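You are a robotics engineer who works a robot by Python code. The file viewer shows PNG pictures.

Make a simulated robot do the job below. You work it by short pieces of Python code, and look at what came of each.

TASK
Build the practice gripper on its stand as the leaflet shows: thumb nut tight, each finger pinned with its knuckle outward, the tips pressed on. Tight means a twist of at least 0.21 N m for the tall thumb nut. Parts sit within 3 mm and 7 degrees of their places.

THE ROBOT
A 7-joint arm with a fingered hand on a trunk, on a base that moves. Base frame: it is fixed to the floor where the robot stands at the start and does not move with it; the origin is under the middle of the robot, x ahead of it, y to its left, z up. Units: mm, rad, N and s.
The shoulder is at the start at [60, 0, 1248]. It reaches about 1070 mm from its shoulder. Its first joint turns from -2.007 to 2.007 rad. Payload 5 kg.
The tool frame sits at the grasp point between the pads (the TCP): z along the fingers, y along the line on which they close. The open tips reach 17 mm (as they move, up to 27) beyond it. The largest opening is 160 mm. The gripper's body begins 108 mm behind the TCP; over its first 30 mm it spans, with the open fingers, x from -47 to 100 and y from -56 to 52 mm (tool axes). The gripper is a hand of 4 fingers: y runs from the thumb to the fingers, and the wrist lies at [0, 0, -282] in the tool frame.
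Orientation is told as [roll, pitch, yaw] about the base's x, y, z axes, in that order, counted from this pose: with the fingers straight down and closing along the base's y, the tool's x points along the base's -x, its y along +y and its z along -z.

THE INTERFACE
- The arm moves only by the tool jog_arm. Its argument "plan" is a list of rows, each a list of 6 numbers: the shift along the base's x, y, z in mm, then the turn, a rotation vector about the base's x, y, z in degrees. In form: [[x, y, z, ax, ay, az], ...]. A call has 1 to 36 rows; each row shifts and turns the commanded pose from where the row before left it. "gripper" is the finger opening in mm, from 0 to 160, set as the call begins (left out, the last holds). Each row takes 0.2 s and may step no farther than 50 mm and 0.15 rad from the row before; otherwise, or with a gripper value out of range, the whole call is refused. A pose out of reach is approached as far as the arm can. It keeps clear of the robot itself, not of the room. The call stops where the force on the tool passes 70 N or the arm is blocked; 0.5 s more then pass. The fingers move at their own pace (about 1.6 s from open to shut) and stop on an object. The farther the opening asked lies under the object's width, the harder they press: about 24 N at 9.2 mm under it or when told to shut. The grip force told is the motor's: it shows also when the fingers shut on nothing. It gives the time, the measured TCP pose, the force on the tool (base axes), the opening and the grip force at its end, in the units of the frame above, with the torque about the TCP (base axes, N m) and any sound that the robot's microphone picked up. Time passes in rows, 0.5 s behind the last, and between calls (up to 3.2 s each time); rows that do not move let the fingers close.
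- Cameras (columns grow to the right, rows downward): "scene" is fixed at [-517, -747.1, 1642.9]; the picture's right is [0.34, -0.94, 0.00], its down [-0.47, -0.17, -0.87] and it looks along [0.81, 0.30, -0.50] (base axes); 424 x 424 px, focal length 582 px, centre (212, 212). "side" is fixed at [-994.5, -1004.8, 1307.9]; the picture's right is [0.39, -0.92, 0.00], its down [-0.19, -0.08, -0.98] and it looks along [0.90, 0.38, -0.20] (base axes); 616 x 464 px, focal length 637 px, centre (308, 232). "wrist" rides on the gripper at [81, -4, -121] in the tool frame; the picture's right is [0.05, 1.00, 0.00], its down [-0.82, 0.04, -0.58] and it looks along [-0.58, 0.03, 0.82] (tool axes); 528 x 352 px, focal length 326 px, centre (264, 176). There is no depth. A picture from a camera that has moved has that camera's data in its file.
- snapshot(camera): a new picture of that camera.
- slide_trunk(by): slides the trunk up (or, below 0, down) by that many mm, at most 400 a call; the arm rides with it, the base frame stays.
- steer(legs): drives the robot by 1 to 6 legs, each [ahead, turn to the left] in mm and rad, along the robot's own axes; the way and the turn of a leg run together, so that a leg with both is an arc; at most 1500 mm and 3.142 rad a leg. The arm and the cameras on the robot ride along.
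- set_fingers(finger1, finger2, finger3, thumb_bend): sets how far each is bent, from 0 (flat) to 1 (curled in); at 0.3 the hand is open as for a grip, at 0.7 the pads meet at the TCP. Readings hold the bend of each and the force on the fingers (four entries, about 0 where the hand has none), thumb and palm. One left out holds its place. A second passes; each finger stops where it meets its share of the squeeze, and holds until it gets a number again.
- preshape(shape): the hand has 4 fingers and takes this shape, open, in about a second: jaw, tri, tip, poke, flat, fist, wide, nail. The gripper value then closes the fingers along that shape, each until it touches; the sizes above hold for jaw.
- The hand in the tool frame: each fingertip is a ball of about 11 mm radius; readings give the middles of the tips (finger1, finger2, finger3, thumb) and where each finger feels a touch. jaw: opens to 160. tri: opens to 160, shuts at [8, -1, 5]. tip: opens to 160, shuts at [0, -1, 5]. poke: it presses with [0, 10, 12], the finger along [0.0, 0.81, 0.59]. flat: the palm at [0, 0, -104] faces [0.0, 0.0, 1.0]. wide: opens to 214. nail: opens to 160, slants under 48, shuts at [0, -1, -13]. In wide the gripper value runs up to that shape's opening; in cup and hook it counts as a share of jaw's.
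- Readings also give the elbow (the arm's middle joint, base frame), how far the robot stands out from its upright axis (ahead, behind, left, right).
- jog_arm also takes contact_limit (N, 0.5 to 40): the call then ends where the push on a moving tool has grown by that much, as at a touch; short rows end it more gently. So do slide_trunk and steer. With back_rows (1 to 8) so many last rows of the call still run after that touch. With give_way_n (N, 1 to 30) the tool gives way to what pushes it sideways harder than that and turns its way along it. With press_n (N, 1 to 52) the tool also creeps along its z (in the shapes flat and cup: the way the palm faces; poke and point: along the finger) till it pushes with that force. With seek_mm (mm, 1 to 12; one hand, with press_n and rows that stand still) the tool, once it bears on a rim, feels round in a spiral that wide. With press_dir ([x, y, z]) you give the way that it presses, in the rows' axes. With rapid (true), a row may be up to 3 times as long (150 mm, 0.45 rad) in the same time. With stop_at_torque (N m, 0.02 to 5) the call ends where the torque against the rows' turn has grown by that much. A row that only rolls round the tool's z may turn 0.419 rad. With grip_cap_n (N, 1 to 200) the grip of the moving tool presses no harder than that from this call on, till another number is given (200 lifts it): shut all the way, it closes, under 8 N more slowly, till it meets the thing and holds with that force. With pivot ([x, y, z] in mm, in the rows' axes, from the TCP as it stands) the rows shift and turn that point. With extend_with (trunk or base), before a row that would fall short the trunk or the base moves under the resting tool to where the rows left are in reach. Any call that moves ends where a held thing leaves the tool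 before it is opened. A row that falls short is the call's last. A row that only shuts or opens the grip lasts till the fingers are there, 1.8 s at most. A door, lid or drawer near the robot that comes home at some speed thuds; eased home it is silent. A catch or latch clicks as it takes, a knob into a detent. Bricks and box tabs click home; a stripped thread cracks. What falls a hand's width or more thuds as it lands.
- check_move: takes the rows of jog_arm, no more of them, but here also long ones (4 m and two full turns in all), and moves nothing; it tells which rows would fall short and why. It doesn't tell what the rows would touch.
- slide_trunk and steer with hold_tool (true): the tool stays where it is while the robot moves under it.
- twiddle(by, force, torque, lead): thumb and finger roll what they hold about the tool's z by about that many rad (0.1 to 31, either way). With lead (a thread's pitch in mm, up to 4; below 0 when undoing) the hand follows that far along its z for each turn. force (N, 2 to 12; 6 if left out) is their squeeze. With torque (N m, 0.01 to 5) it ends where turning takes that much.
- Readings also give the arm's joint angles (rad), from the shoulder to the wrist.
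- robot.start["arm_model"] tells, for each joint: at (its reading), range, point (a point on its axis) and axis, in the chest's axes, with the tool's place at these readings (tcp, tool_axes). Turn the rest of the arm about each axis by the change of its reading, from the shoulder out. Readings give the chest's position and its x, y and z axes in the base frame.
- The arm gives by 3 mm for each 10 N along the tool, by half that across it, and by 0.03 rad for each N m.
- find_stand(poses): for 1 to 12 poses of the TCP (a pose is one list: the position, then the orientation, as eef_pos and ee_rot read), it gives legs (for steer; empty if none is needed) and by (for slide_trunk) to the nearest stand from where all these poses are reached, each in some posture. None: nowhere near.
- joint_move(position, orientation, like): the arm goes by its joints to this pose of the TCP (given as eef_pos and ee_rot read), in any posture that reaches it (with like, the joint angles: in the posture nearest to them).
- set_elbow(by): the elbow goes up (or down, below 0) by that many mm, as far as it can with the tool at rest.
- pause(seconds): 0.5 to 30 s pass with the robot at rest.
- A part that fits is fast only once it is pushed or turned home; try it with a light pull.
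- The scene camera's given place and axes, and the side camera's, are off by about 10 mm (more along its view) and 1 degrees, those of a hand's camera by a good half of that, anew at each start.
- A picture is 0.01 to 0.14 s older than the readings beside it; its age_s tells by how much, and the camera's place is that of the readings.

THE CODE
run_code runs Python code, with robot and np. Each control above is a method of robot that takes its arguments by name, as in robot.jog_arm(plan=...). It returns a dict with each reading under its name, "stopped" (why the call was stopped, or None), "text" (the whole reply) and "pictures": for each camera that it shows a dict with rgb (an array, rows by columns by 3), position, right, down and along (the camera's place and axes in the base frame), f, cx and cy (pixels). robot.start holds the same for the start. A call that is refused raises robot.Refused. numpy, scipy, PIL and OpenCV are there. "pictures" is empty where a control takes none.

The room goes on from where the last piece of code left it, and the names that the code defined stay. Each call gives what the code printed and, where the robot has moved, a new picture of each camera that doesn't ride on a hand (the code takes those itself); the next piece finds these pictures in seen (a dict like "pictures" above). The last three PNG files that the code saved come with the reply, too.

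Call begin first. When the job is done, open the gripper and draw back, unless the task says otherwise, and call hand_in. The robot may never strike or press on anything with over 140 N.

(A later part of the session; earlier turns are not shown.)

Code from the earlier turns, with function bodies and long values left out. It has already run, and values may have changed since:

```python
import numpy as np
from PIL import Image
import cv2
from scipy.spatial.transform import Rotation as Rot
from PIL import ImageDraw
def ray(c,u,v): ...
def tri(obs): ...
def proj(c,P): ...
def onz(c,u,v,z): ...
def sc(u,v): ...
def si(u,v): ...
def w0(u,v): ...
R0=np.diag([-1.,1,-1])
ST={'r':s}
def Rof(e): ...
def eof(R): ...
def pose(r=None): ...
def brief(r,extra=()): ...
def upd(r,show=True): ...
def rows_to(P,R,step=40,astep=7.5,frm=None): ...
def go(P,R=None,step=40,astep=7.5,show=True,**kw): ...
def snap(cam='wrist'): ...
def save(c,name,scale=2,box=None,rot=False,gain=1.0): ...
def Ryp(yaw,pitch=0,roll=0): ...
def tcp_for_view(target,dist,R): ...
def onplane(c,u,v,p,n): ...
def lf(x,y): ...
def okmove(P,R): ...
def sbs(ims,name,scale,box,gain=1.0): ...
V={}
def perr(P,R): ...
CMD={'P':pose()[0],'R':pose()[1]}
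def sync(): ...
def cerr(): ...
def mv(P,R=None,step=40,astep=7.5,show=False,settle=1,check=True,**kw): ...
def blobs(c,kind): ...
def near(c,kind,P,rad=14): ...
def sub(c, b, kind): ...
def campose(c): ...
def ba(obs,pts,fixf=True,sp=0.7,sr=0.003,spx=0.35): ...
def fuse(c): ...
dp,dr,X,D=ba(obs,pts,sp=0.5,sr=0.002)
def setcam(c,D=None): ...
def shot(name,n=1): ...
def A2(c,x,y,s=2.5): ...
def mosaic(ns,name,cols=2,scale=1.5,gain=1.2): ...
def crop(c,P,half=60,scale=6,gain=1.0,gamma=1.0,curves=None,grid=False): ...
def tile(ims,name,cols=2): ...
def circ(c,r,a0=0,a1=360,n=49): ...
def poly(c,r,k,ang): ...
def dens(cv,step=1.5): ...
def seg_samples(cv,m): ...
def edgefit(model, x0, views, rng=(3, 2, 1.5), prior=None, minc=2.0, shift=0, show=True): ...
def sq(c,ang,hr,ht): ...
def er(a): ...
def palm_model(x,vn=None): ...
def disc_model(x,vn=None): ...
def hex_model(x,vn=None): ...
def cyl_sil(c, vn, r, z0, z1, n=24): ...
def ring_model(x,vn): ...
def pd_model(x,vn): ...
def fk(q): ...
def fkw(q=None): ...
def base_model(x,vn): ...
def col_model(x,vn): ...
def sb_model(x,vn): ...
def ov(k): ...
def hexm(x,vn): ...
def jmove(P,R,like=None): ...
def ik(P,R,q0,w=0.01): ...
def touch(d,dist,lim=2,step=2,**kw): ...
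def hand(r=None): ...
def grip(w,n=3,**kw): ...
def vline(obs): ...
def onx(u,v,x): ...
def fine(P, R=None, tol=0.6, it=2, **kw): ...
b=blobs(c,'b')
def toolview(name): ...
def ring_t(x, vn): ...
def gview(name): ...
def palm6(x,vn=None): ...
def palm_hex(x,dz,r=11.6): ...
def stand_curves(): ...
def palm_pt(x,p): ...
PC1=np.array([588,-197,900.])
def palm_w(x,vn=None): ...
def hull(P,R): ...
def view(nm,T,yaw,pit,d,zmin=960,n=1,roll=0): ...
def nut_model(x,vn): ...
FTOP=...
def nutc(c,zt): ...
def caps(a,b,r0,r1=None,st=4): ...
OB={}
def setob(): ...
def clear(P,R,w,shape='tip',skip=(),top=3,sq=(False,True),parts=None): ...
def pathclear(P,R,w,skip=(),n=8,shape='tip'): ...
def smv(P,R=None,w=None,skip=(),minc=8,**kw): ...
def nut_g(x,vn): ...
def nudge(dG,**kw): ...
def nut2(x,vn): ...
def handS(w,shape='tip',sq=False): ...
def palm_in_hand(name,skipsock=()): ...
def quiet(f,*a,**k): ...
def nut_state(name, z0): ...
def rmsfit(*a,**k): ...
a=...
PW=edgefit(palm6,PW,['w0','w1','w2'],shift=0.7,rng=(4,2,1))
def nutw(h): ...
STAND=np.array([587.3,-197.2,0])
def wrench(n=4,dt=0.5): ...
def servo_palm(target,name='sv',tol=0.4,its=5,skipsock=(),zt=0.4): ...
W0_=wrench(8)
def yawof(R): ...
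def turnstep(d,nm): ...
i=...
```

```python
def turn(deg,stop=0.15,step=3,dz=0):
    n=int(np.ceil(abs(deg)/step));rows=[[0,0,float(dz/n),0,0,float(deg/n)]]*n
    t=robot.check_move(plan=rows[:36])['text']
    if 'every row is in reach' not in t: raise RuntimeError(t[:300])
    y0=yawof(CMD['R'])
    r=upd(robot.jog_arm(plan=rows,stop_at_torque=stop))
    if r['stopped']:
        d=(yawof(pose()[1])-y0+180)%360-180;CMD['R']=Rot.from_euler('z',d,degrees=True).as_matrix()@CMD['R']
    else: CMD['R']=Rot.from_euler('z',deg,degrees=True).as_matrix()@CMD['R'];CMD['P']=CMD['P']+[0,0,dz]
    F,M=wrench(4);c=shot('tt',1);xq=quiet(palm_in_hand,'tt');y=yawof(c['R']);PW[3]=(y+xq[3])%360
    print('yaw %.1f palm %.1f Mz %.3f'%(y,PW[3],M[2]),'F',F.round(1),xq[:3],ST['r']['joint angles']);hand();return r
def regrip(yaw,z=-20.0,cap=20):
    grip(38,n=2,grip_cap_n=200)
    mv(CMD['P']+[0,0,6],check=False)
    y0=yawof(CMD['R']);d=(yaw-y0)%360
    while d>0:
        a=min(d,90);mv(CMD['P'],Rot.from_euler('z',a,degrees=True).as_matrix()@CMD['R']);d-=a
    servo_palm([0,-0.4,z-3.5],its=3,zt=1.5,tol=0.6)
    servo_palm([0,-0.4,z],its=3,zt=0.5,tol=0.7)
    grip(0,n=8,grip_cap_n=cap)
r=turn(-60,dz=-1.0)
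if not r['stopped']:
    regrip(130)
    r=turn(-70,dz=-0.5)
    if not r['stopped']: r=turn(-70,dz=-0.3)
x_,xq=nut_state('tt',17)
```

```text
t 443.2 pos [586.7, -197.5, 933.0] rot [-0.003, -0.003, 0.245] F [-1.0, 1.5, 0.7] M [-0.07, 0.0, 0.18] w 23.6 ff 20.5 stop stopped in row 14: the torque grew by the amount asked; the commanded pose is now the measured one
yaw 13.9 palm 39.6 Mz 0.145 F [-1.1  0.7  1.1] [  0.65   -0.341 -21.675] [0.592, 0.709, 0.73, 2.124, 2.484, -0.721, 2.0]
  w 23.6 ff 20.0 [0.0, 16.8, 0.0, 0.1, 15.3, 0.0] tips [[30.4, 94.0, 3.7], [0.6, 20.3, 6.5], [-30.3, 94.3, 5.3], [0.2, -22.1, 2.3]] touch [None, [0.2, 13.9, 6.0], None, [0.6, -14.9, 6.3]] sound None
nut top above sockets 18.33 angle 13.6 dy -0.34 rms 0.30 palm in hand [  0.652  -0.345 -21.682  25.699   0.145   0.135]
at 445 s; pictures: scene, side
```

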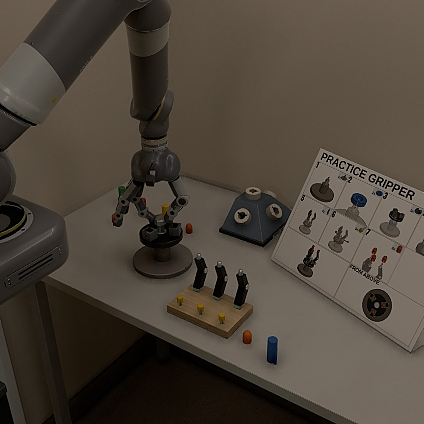

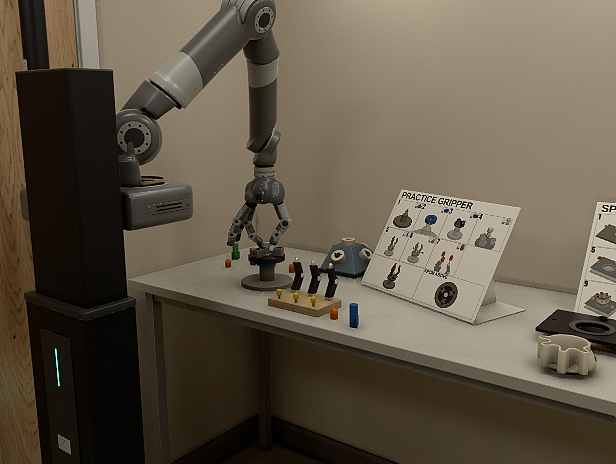

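```python
sync()
regrip(74,z=-19.9,cap=22)
print(wrench(4))
c=shot('n16',2);x_,xq=nut_state('n16',18)
def turnstep(d,nm):
    mv(CMD['P'],Rot.from_euler('z',d,degrees=True).as_matrix()@CMD['R'],check=False,astep=1.0)
    F,M=wrench(5);c=shot(nm,1);xq=quiet(palm_in_hand,nm);y=yawof(c['R']);PW[3]=y+xq[3]
    xn=quiet(nut_state,nm,18)[0]
    print('cmd %.1f yaw %.1f palm %.1f Mz %.3f'%(yawof(CMD['R']),y,y+xq[3],M[2]),'nut in hand %.1f'%(xn[1]%30),'F',F.round(1),'w',ST['r']['width'],'touch',ST['r'].get('touch'),'z',round(xq[2],1),ST['r'].get('sound'));return M[2]
for i in range(10):
    mz=turnstep(-2,'tq%d'%i)
    if mz>0.29: break
tile([crop(gview(k),[255,150],60,6,1.8,0.85) for k in('n16','tq%d'%(i//2),'tq%d'%max(i-1,0),'tq%d'%i)],'m.png',2)
```

```text
t 447.5 pos [587.9, -198.6, 931.4] rot [-0.002, -0.003, 0.239] F [0.2, 0.0, 0.0] M [0.0, 0.0, 0.01] w 38.6 ff 0.1 stop None
  w 38.6 ff 0.1 [0.0, 0.0, 0.0, 0.1, 0.0, 0.0] tips [[30.1, 124.0, -14.6], [0.4, 29.1, 5.9], [-29.9, 124.0, -15.2], [0.0, -31.3, 4.5]] touch None sound None
servo 1 [ -0.033  -0.098 -23.007 -34.143   0.901   0.004] [ 587.066 -197.586  933.981]
servo 2 [ -0.338  -0.535 -20.952 -34.151  -0.137  -0.306] [ 587.452 -196.247  931.297]
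t 454.8 pos [587.0, -196.3, 929.5] rot [-0.001, 0.001, 1.287] F [-0.1, -0.5, 0.9] M [0.03, 0.0, 0.01] w 27.0 ff 21.9 stop None
  w 27.0 ff 21.9 [0.1, 18.9, 0.1, 0.0, 19.3, 0.1] tips [[30.1, 100.5, 2.8], [-0.1, 22.1, 5.3], [-29.8, 99.6, 3.4], [-0.7, -25.0, 3.3]] touch [None, [1.0, 14.9, 5.3], None, [-0.4, -15.2, 2.8]] sound None
(array([0.395, 0.123, 0.103]), array([ 0.01 , -0.005, -0.018]))
nut top above sockets 18.37 angle 10.8 dy 0.66 rms 0.42 palm in hand [ -0.557  -0.177 -18.982 -34.156   0.814  -0.296]
cmd 72.0 yaw 72.0 palm 39.6 Mz 0.108 nut in hand 1.3 F [1.2 2.8 0.1] w 26.9 touch [None, [0.5, 14.9, 4.2], None, [-0.2, -14.7, 2.1]] z -18.5 None
cmd 70.0 yaw 70.2 palm 39.5 Mz 0.236 nut in hand 29.4 F [-0.8  2.5 -2.5] w 26.2 touch [None, [0.1, 15.2, 5.6], None, [-0.6, -14.4, 3.8]] z -19.0 None
cmd 68.0 yaw 68.3 palm 39.5 Mz 0.358 nut in hand 27.3 F [ 2.   1.9 -0.4] w 26.2 touch [None, [-0.3, 14.2, 5.6], None, [-0.1, -15.0, 4.2]] z -18.4 None
at 467 s; pictures: scene, side, m.png
```

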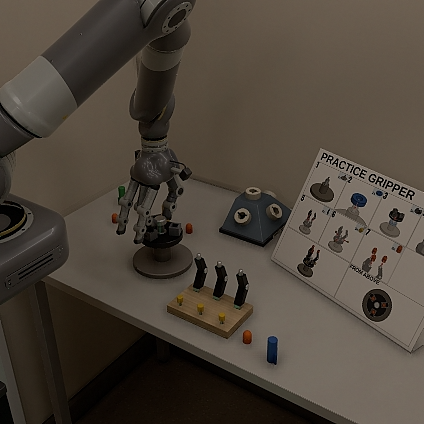

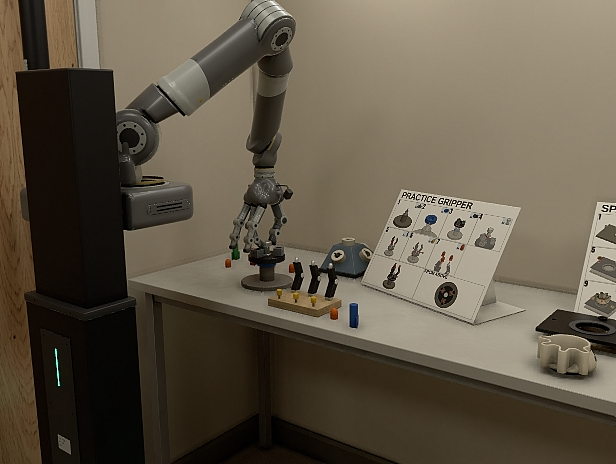

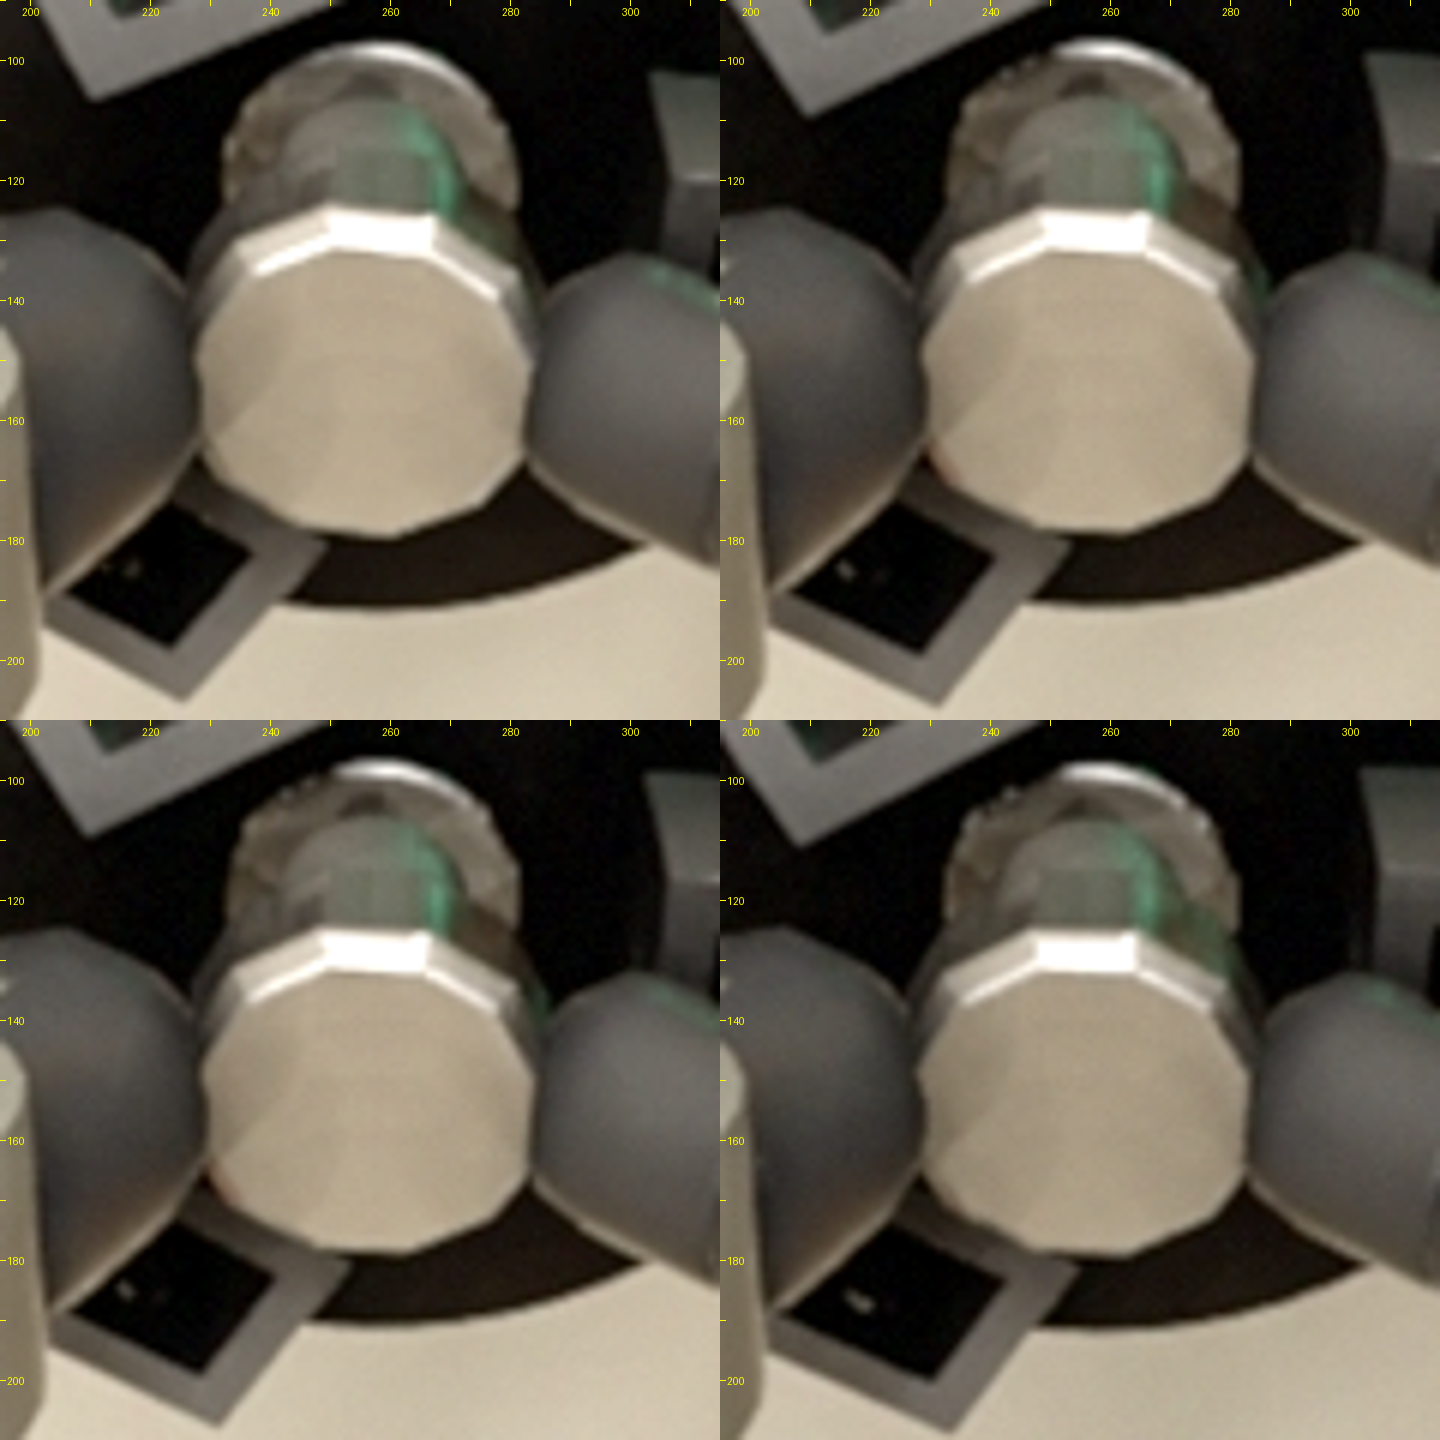

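```python
print(wrench(6))
grip(44,n=2,grip_cap_n=200)
mv(CMD['P']+[0,0,55],step=10)
def set_stand_obs():
    for i in range(3):
        a=PW[3]+120*i;OB['sock%d'%i]=np.array([np.r_[STAND+er(a)*(35.8+u)+er(a+90)*v+[0,0,z],3] for u in np.linspace(-9.6,9.6,7) for v in np.linspace(-10.7,10.7,7) for z in(908.5,904,899,894)])
    OB['nut']=caps([*STAND[:2],900],[*STAND[:2],917],14)
set_stand_obs()
T=np.array([*STAND[:2],893])
for yaw in (40,160,280):
    for pit,d in((-38,230),(-42,260)):
        R=Ryp(yaw,pit);P=tcp_for_view(T,d,R);print(yaw,pit,P,clear(P,R,150,sq=(False,)),hull(P,R),robot.check_move(plan=rows_to(P,R,frm=(CMD['P'],CMD['R'])))['text'][:150])
```

```text
(array([ 1.882,  1.9  , -0.413]), array([-0.012,  0.022,  0.353]))
t 471.5 pos [587.4, -198.1, 931.2] rot [-0.004, 0.001, 1.178] F [0.4, -0.5, -0.2] M [0.01, -0.02, 0.0] w 44.0 ff 0.1 stop None
  w 44.0 ff 0.1 [0.0, 0.0, 0.0, 0.1, 0.1, 0.0] tips [[29.9, 125.5, -15.2], [0.3, 33.4, 6.0], [-29.7, 123.3, -14.2], [-0.1, -35.2, 4.2]] touch None sound None
40 -38 [ 526.076 -253.096  912.46 ] [(50.1, 'th', 'fin0'), (53.9, 'f2', 'sock1'), (55.7, 'f2', 'disc')] {'back': 350, 'left': 358, 'zmin': 868, 'leaf': 170} every row is in reach
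fingertips at the last pose, as now bent (base frame): [[421.0, -178.0, 905.0], [508.0, -225.0, 907.0], [458.0, -149.0, 942.0], 
40 -42 [ 503.41  -273.373  913.269] [(39.2, 'th', 'fin0'), (47.6, 'th', 'fin1'), (66.0, 'body', 'fin1')] {'back': 368, 'left': 384, 'zmin': 867, 'leaf': 179} every row is in reach
fingertips at the last pose, as now bent (base frame): [[398.0, -198.0, 904.0], [485.0, -245.0, 908.0], [433.0, -170.0, 944.0], 
160 -38 [ 666.32  -222.273  912.46 ] [(53.9, 'f2', 'sock2'), (55.1, 'f2', 'disc'), (59.3, 'th', 'sock0')] {'back': 109, 'left': 299, 'zmin': 868, 'leaf': 84} would fall short: row 14 (row 14: joint 5 at its end (1 is at the shoulder); short by 6.0 mm and 0.122 rad; another posture of the arm reaches the las
160 -42 [ 695.213 -231.764  913.269] [(42.9, 'cam', 'pyr'), (60.2, 'th', 'yel'), (74.3, 'body', 'pyr')] {'back': 67, 'left': 301, 'zmin': 867, 'leaf': 73} would fall short: row 12, 13, 14 (row 12: joint 5 at its end (1 is at the shoulder); short by 8.0 mm and 0.122 rad; another posture of the arm reaches
280 -38 [ 569.504 -116.231  912.46 ] [(53.9, 'f2', 'sock0'), (54.8, 'f2', 'disc'), (59.3, 'th', 'sock1')] {'back': 316, 'left': 103, 'zmin': 868, 'leaf': 273} would fall short: row 16, 17, 18, 19, 20 (row 16: joint 5, 7 at its end (1 is at the shoulder); short by 6.0 mm and 0.14 rad; another posture of the a
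280 -42 [563.277 -86.463 913.269] [(76.1, 'f2', 'disc'), (77.1, 'f2', 'sock0'), (82.1, 'th', 'sock1')] {'back': 330, 'left': 64, 'zmin': 867, 'leaf': 296} would fall short: row 16, 17, 18, 19, 20, 21 (row 16: joint 5, 7 at its end (1 is at the shoulder); short by 6.0 mm and 0.122 rad; another posture of
at 473 s; pictures: scene, side
```

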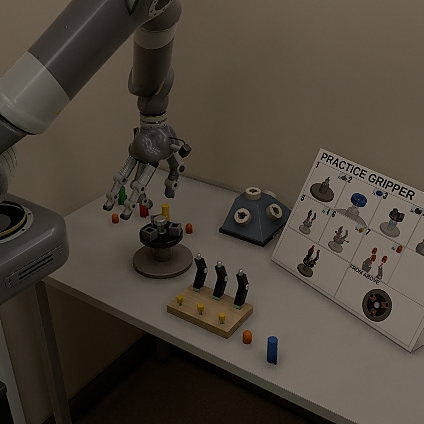

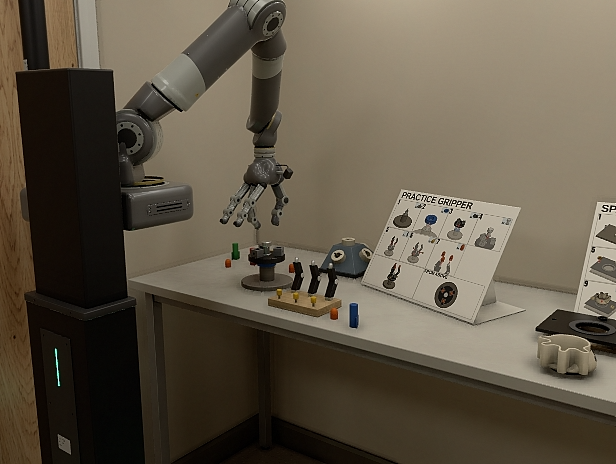

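```python
R=Ryp(40,-38);P=tcp_for_view(T,215,R)
grip(150,n=2)
smv([P[0],P[1],990],R,w=150)
smv(P,R,w=150,step=15);print(ST['r']['joint angles'],ST['r']['elbow'])
c=shot('w3',4)
xq=edgefit(palm6,PW,['w3'],rng=(3,2,1),prior=[2,2,2,1,.2,.2])
cv=[circ(palm_pt(xq,[0,0,-22]),52,-150+360,-130+360+20),circ(palm_pt(xq,[0,0,-22]),13),circ(palm_pt(xq,[0,0,18]),12.9)]
Image.fromarray(np.hstack([crop(c,T,50,8,1.8,0.75),crop(c,T,50,8,1.8,0.75,cv)])).save('m.png')
mosaic(['w3'],'n.png',1,2.5,1.4)
```

```text
t 475.1 pos [587.1, -197.2, 986.8] rot [-0.003, 0.001, 1.181] F [0.0, 0.6, -0.1] M [0.03, 0.01, -0.02] w 149.1 ff 0.0 stop None
  w 149.1 ff 0.0 [0.0, 0.0, 0.0, 0.0, 0.0, 0.1] tips [[29.9, 125.5, -15.2], [-0.5, 85.1, 6.9], [-30.4, 123.9, -15.0], [0.4, -88.6, 3.7]] touch None sound None
[1.468, 1.122, 0.979, 2.328, 2.231, -0.272, 0.852] [127.2, -457.3, 1392.4]
fit [ 588.051 -196.92   911.266   37.363   -0.862    0.032] rms px 0.34 n 83 shifts
at 479 s; pictures: scene, side, m.png, n.png
```

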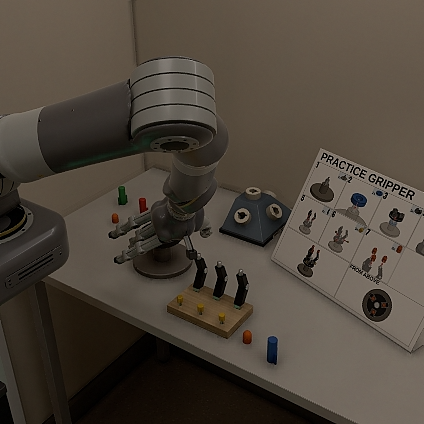

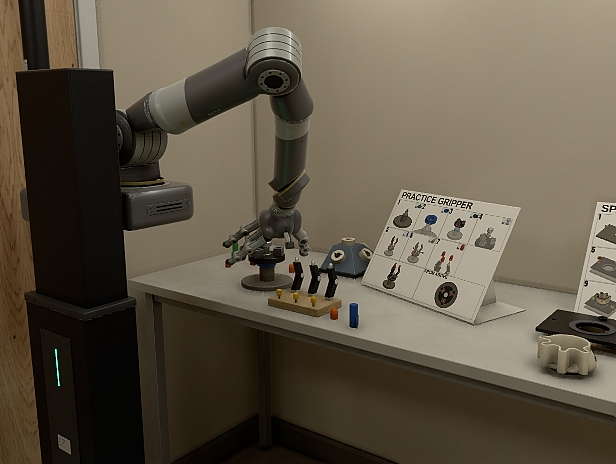

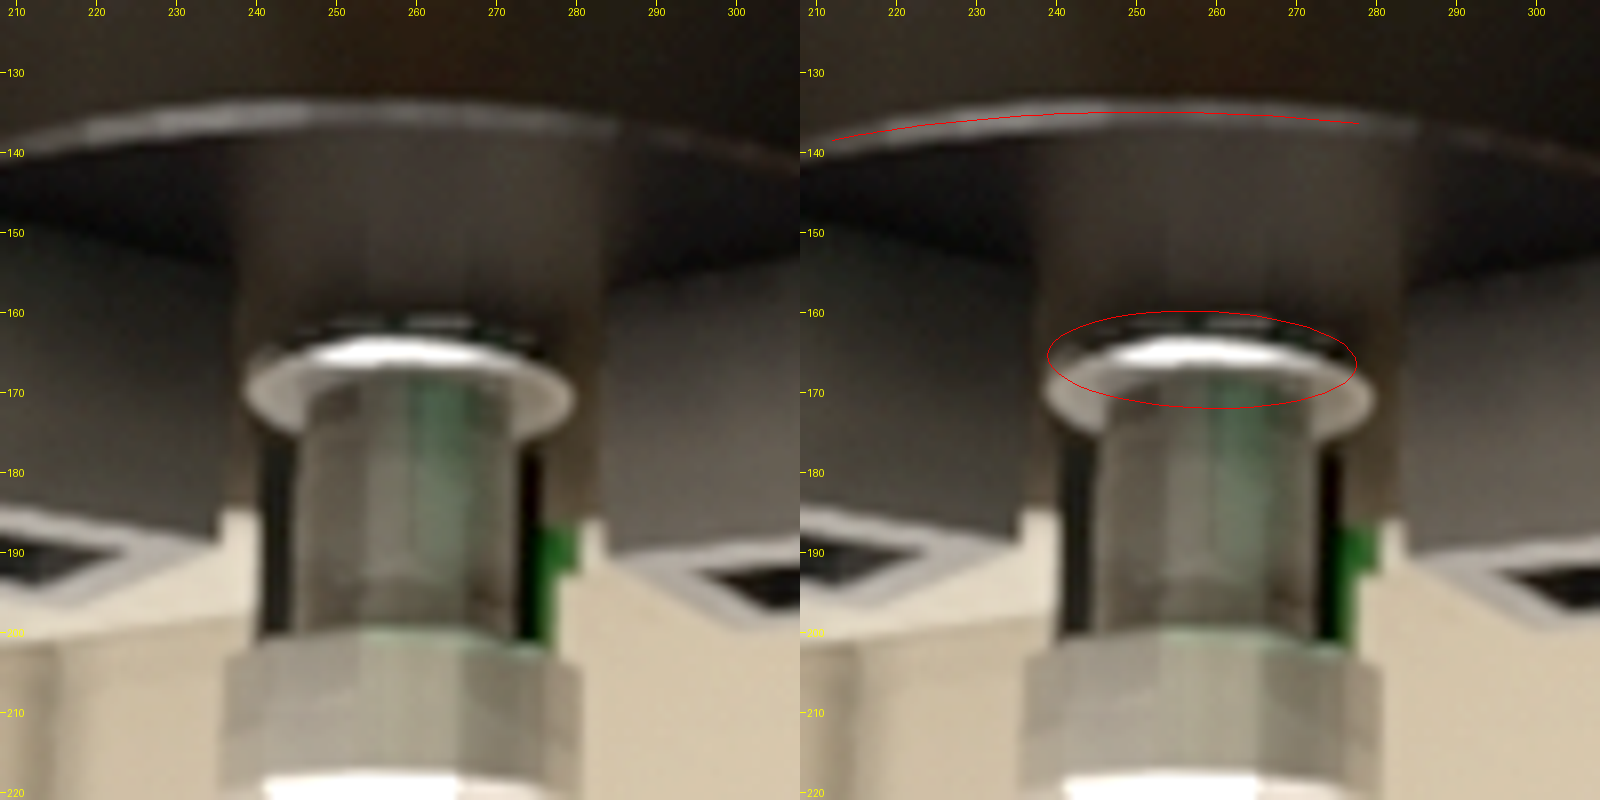

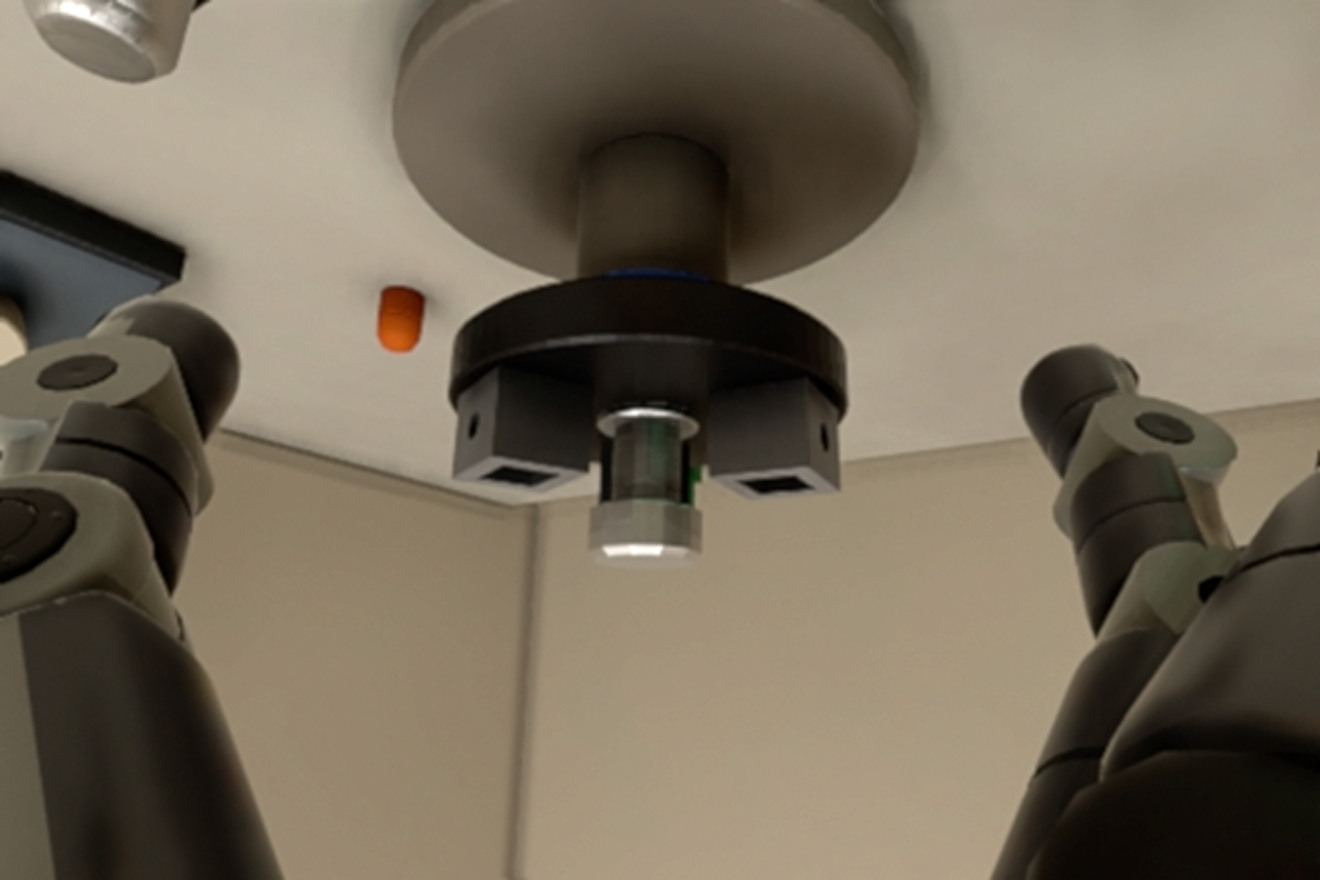

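```python
smv([P[0],P[1],1010],R,w=150,step=15)
smv([430,-430,1030],Ryp(60,-10),w=150)
F2=np.array([467.7,-440,865])
for yaw,pit,d in((76,-30,260),(60,-30,260),(0,-35,270),(-14,-35,270)):
    R=Ryp(yaw,pit);P=tcp_for_view(F2,d,R);print(yaw,pit,P,clear(P,R,150,sq=(False,)),hull(P,R))
R=Ryp(72,-30);P=tcp_for_view(F2,250,R)
smv([P[0],P[1],1000],R,w=150);smv(P,R,w=150,step=15);print(ST['r']['joint angles'],ST['r']['elbow'],hull(P,R))
c=shot('f0',4);mosaic(['f0'],'n.png',1,3,1.4)
```

```text
76 -30 [ 446.223 -544.445  908.367] [(42.5, 'f2', 'blue'), (45.3, 'f1', 'blue'), (76.5, 'f2', 'tip3')] {'back': 365, 'left': 728, 'zmin': 869, 'leaf': 65}
60 -30 [ 418.266 -534.479  908.367] [(57.9, 'f2', 'blue'), (69.0, 'f1', 'blue'), (74.3, 'f2', 'tip3')] {'back': 384, 'left': 690, 'zmin': 869, 'leaf': 98}
0 -35 [ 348.382 -444.75   902.3  ] [(30.6, 'th', 'blue'), (66.4, 'f2', 'pin2'), (79.4, 'th', 'tip3')] {'back': 518, 'left': 563, 'zmin': 860, 'leaf': 232}
-14 -35 [ 350.778 -415.743  902.3  ] [(46.3, 'th', 'blue'), (60.0, 'f2', 'pin2'), (61.6, 'f2', 'pin1')] {'back': 548, 'left': 543, 'zmin': 860, 'leaf': 264}
[1.611, 1.484, 1.25, 1.478, 2.716, -1.625, 0.234] [71.1, -476.6, 1261.3] {'back': 369, 'left': 710, 'zmin': 864, 'leaf': 73}
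at 486 s; pictures: scene, side, n.png
```

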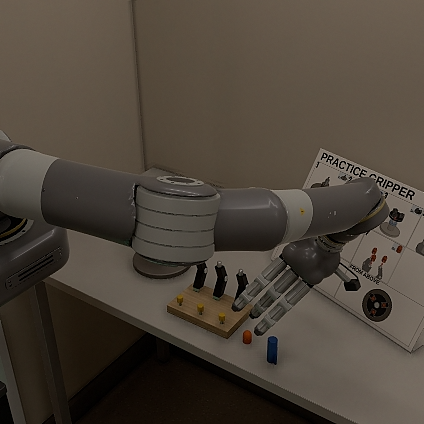

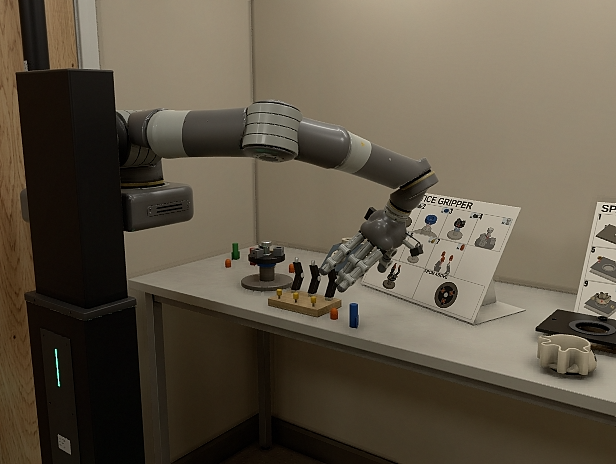

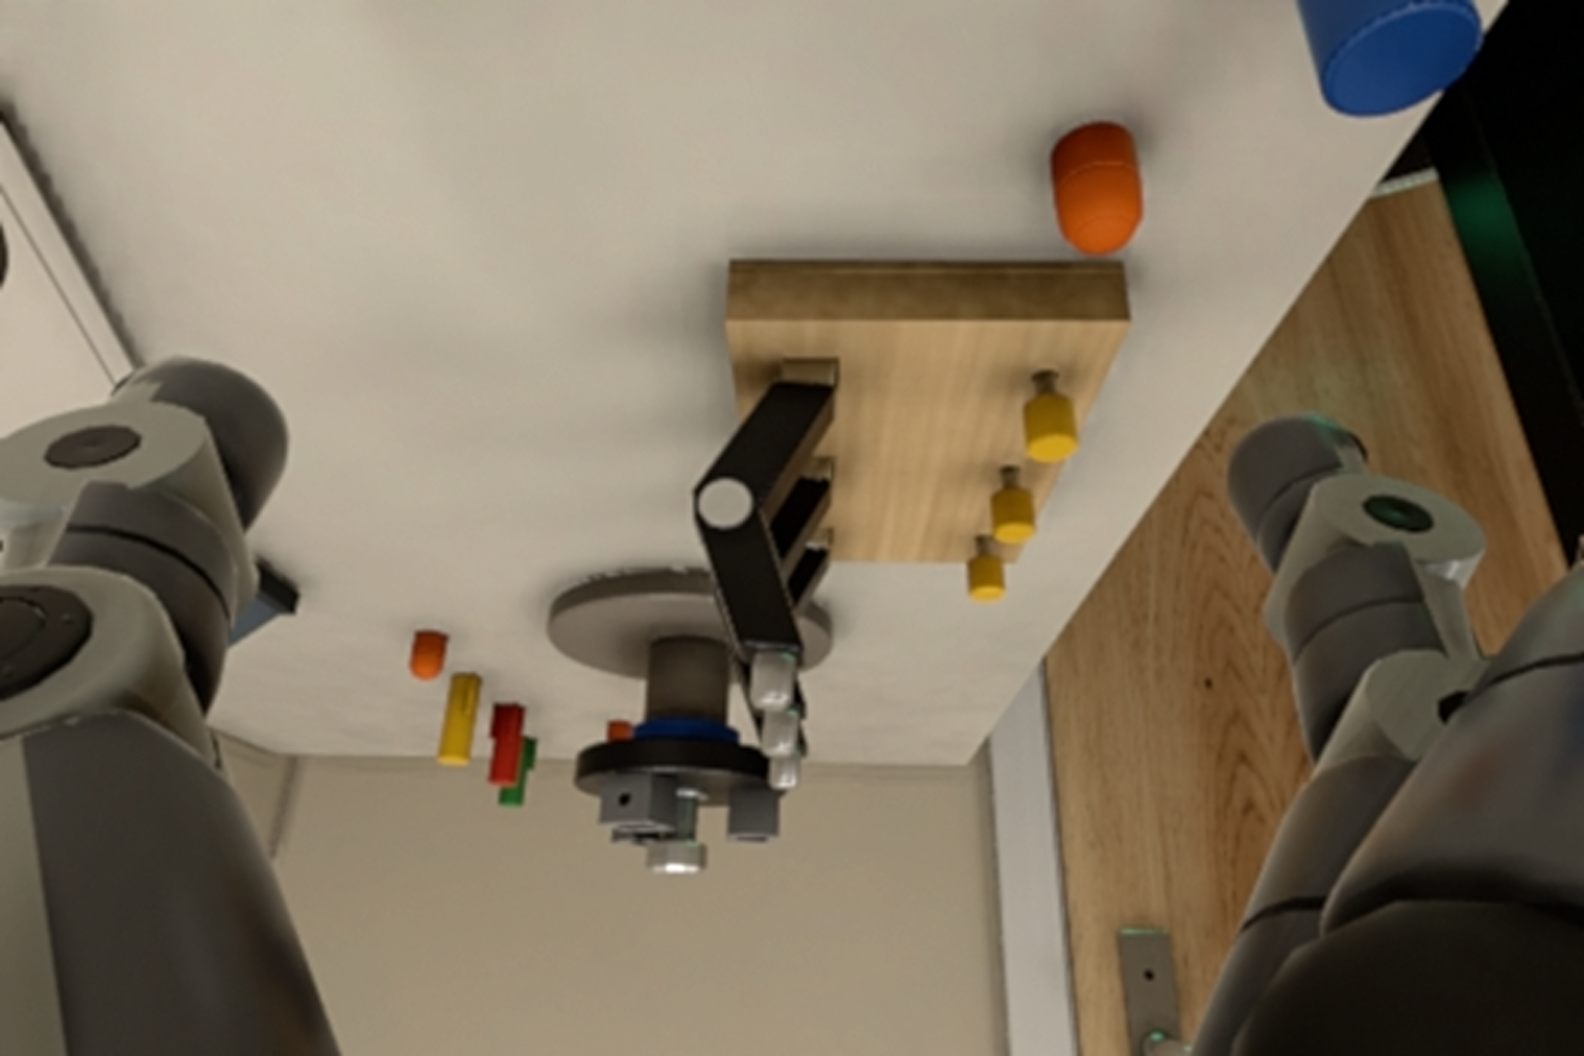

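```python
smv([P[0],P[1],1000],R,w=150,step=15)
R=Ryp(-10,-33);P=tcp_for_view(np.array([450,-380,850]),270,R)
smv([P[0],P[1],1010],Ryp(30,-30),w=150);smv([P[0],P[1],1000],R,w=150);smv(P,R,w=150,step=15);print(ST['r']['joint angles'],ST['r']['elbow'],hull(P,R))
c=shot('f1',4)
def rect(name,o,u,v,ur,vr,sc=8,gain=1.6,gamma=0.75,curves=None,gs=10):
    c=V[name] if isinstance(name,str) else name
    us=np.arange(ur[0],ur[1],1/sc)+.5/sc;vs=np.arange(vr[1],vr[0],-1/sc)-.5/sc
    Pn=np.array(o,float)+us[None,:,None]*np.array(u,float)+vs[:,None,None]*np.array(v,float)
    q=(proj(c,Pn)-.5).astype(np.float32)
    im=cv2.remap(c['rgb'],q[...,0],q[...,1],cv2.INTER_CUBIC)
    im=Image.fromarray((255*np.clip(im/255.*gain,0,1)**gamma).astype(np.uint8));d=ImageDraw.Draw(im,'RGBA')
    for t in range(int(np.ceil(ur[0]/gs))*gs,int(ur[1]),gs):
        d.line([(t-ur[0])*sc,0,(t-ur[0])*sc,im.height],fill=(0,255,255,70));d.text(((t-ur[0])*sc+2,2),str(t),fill=(255,0,0))
    for t in range(int(np.ceil(vr[0]/gs))*gs,int(vr[1]),gs):
        d.line([0,(vr[1]-t)*sc,im.width,(vr[1]-t)*sc],fill=(0,255,255,70));d.text((2,(vr[1]-t)*sc-11),str(t),fill=(255,0,0))
    return np.array(im)
F=[f[0].copy() for f in FTOP];dr_=F[0]-F[2];RA=np.degrees(np.arctan2(dr_[1],dr_[0]))-90;print(RA,np.linalg.norm(dr_)/2)
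nR,tR=er(RA),er(RA+90);ez=np.array([0,0,1.])
o=F[2]*[1,1,0]
a=rect('f0',o-tR*8,-nR,ez,(-30,30),(805,920),8)
b=rect('f1',F[1]*[1,1,0]-nR*7,-tR,ez,(-20,20),(805,920),8)
pp=rect('f0',X['pin3']*[1,1,0],-nR,ez,(-20,20),(805,920),8)
tp=rect('f0',X['tip3']*[1,1,0],-nR,ez,(-20,20),(785,900),8)
Image.fromarray(np.hstack([a,b,pp,tp])).save('m.png');mosaic(['f1'],'n.png',1,2.5,1.4)
```

```text
Traceback (most recent call last):
  File "code68", line 4, in <module>
    smv([P[0],P[1],1010],Ryp(30,-30),w=150);smv([P[0],P[1],1000],R,w=150);smv(P,R,w=150,step=15);print(ST['r']['joint angles'],ST['r']['elbow'],hull(P,R))
    ~~~^^^^^^^^^^^^^^^^^^^^^^^^^^^^^^^^^^^^
  File "code51", line 13, in smv
    return mv(P,R,**kw)
  File "code11", line 13, in mv
    if 'every row is in reach' not in t: raise RuntimeError('CHECK '+t[:500])
                                         ^^^^^^^^^^^^^^^^^^^^^^^^^^^^^^^^^^^^
RuntimeError: CHECK would fall short: row 4, 5, 6 (row 4: joint 1, 5 at its end (1 is at the shoulder); short by 23.0 mm and 0.087 rad; another posture of the arm reaches the last pose; with extend_with the robot looks for a place from which the rows are in reach)
fingertips at the last pose, as now bent (base frame): [[242.0, -273.0, 1008.0], [293.0, -289.0, 1005.0], [287.0, -248.0, 1038.0], [379.0, -440.0, 1006.0]]
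at 487 s; pictures: scene, side
```

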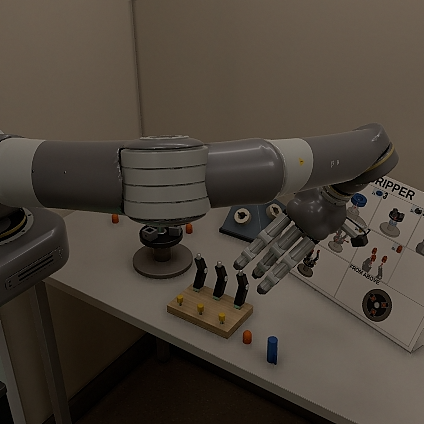

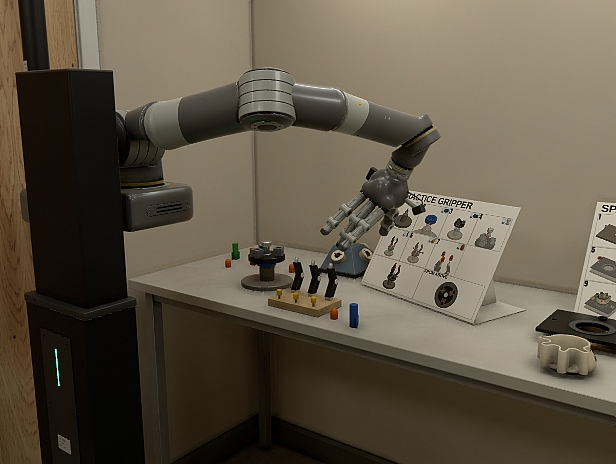

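```python
smv([480,-420,1020],Ryp(76),w=150)
view('f1',np.array([481,-387,870.]),166,-12,250,zmin=965,n=4)
def rect(name,o,u,v,ur,vr,sc=8,gain=1.6,gamma=0.75,curves=None,gs=10):
    c=V[name] if isinstance(name,str) else name
    us=np.arange(ur[0],ur[1],1/sc)+.5/sc;vs=np.arange(vr[1],vr[0],-1/sc)-.5/sc
    Pn=np.array(o,float)+us[None,:,None]*np.array(u,float)+vs[:,None,None]*np.array(v,float)
    q=(proj(c,Pn)-.5).astype(np.float32)
    im=cv2.remap(c['rgb'],q[...,0],q[...,1],cv2.INTER_CUBIC)
    im=Image.fromarray((255*np.clip(im/255.*gain,0,1)**gamma).astype(np.uint8));d=ImageDraw.Draw(im,'RGBA')
    for t in range(int(np.ceil(ur[0]/gs))*gs,int(ur[1]),gs):
        d.line([(t-ur[0])*sc,0,(t-ur[0])*sc,im.height],fill=(0,255,255,70));d.text(((t-ur[0])*sc+2,2),str(t),fill=(255,0,0))
    for t in range(int(np.ceil(vr[0]/gs))*gs,int(vr[1]),gs):
        d.line([0,(vr[1]-t)*sc,im.width,(vr[1]-t)*sc],fill=(0,255,255,70));d.text((2,(vr[1]-t)*sc-11),str(t),fill=(255,0,0))
    return np.array(im)
F=[f[0].copy() for f in FTOP];dr_=F[0]-F[2];RA=np.degrees(np.arctan2(dr_[1],dr_[0]))-90;print(RA,np.linalg.norm(dr_)/2)
nR,tR=er(RA),er(RA+90);ez=np.array([0,0,1.])
o=F[2]*[1,1,0]
a=rect('f0',o-tR*8,-nR,ez,(-30,25),(805,925),9)
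pp=rect('f0',X['pin3']*[1,1,0],-nR,ez,(-20,20),(805,925),9)
tp=rect('f0',X['tip3']*[1,1,0],-nR,ez,(-20,20),(785,905),9)
Image.fromarray(np.hstack([a,pp,tp])).save('m.png');mosaic(['f1'],'n.png',1,2.5,1.4)
```

```text
f1 [ 589.464 -408.463  965.   ] {'back': 230, 'left': 503, 'zmin': 938, 'leaf': 67} [ 0.536  0.163 -0.9    0.144  0.115 -0.038] [1.122, 1.422, 1.408, 1.616, 2.443, -1.946, -0.487] [260.1, -464.8, 1297.6]
-13.91832586893105 54.607412635644366
at 492 s; pictures: scene, side, m.png, n.png
```

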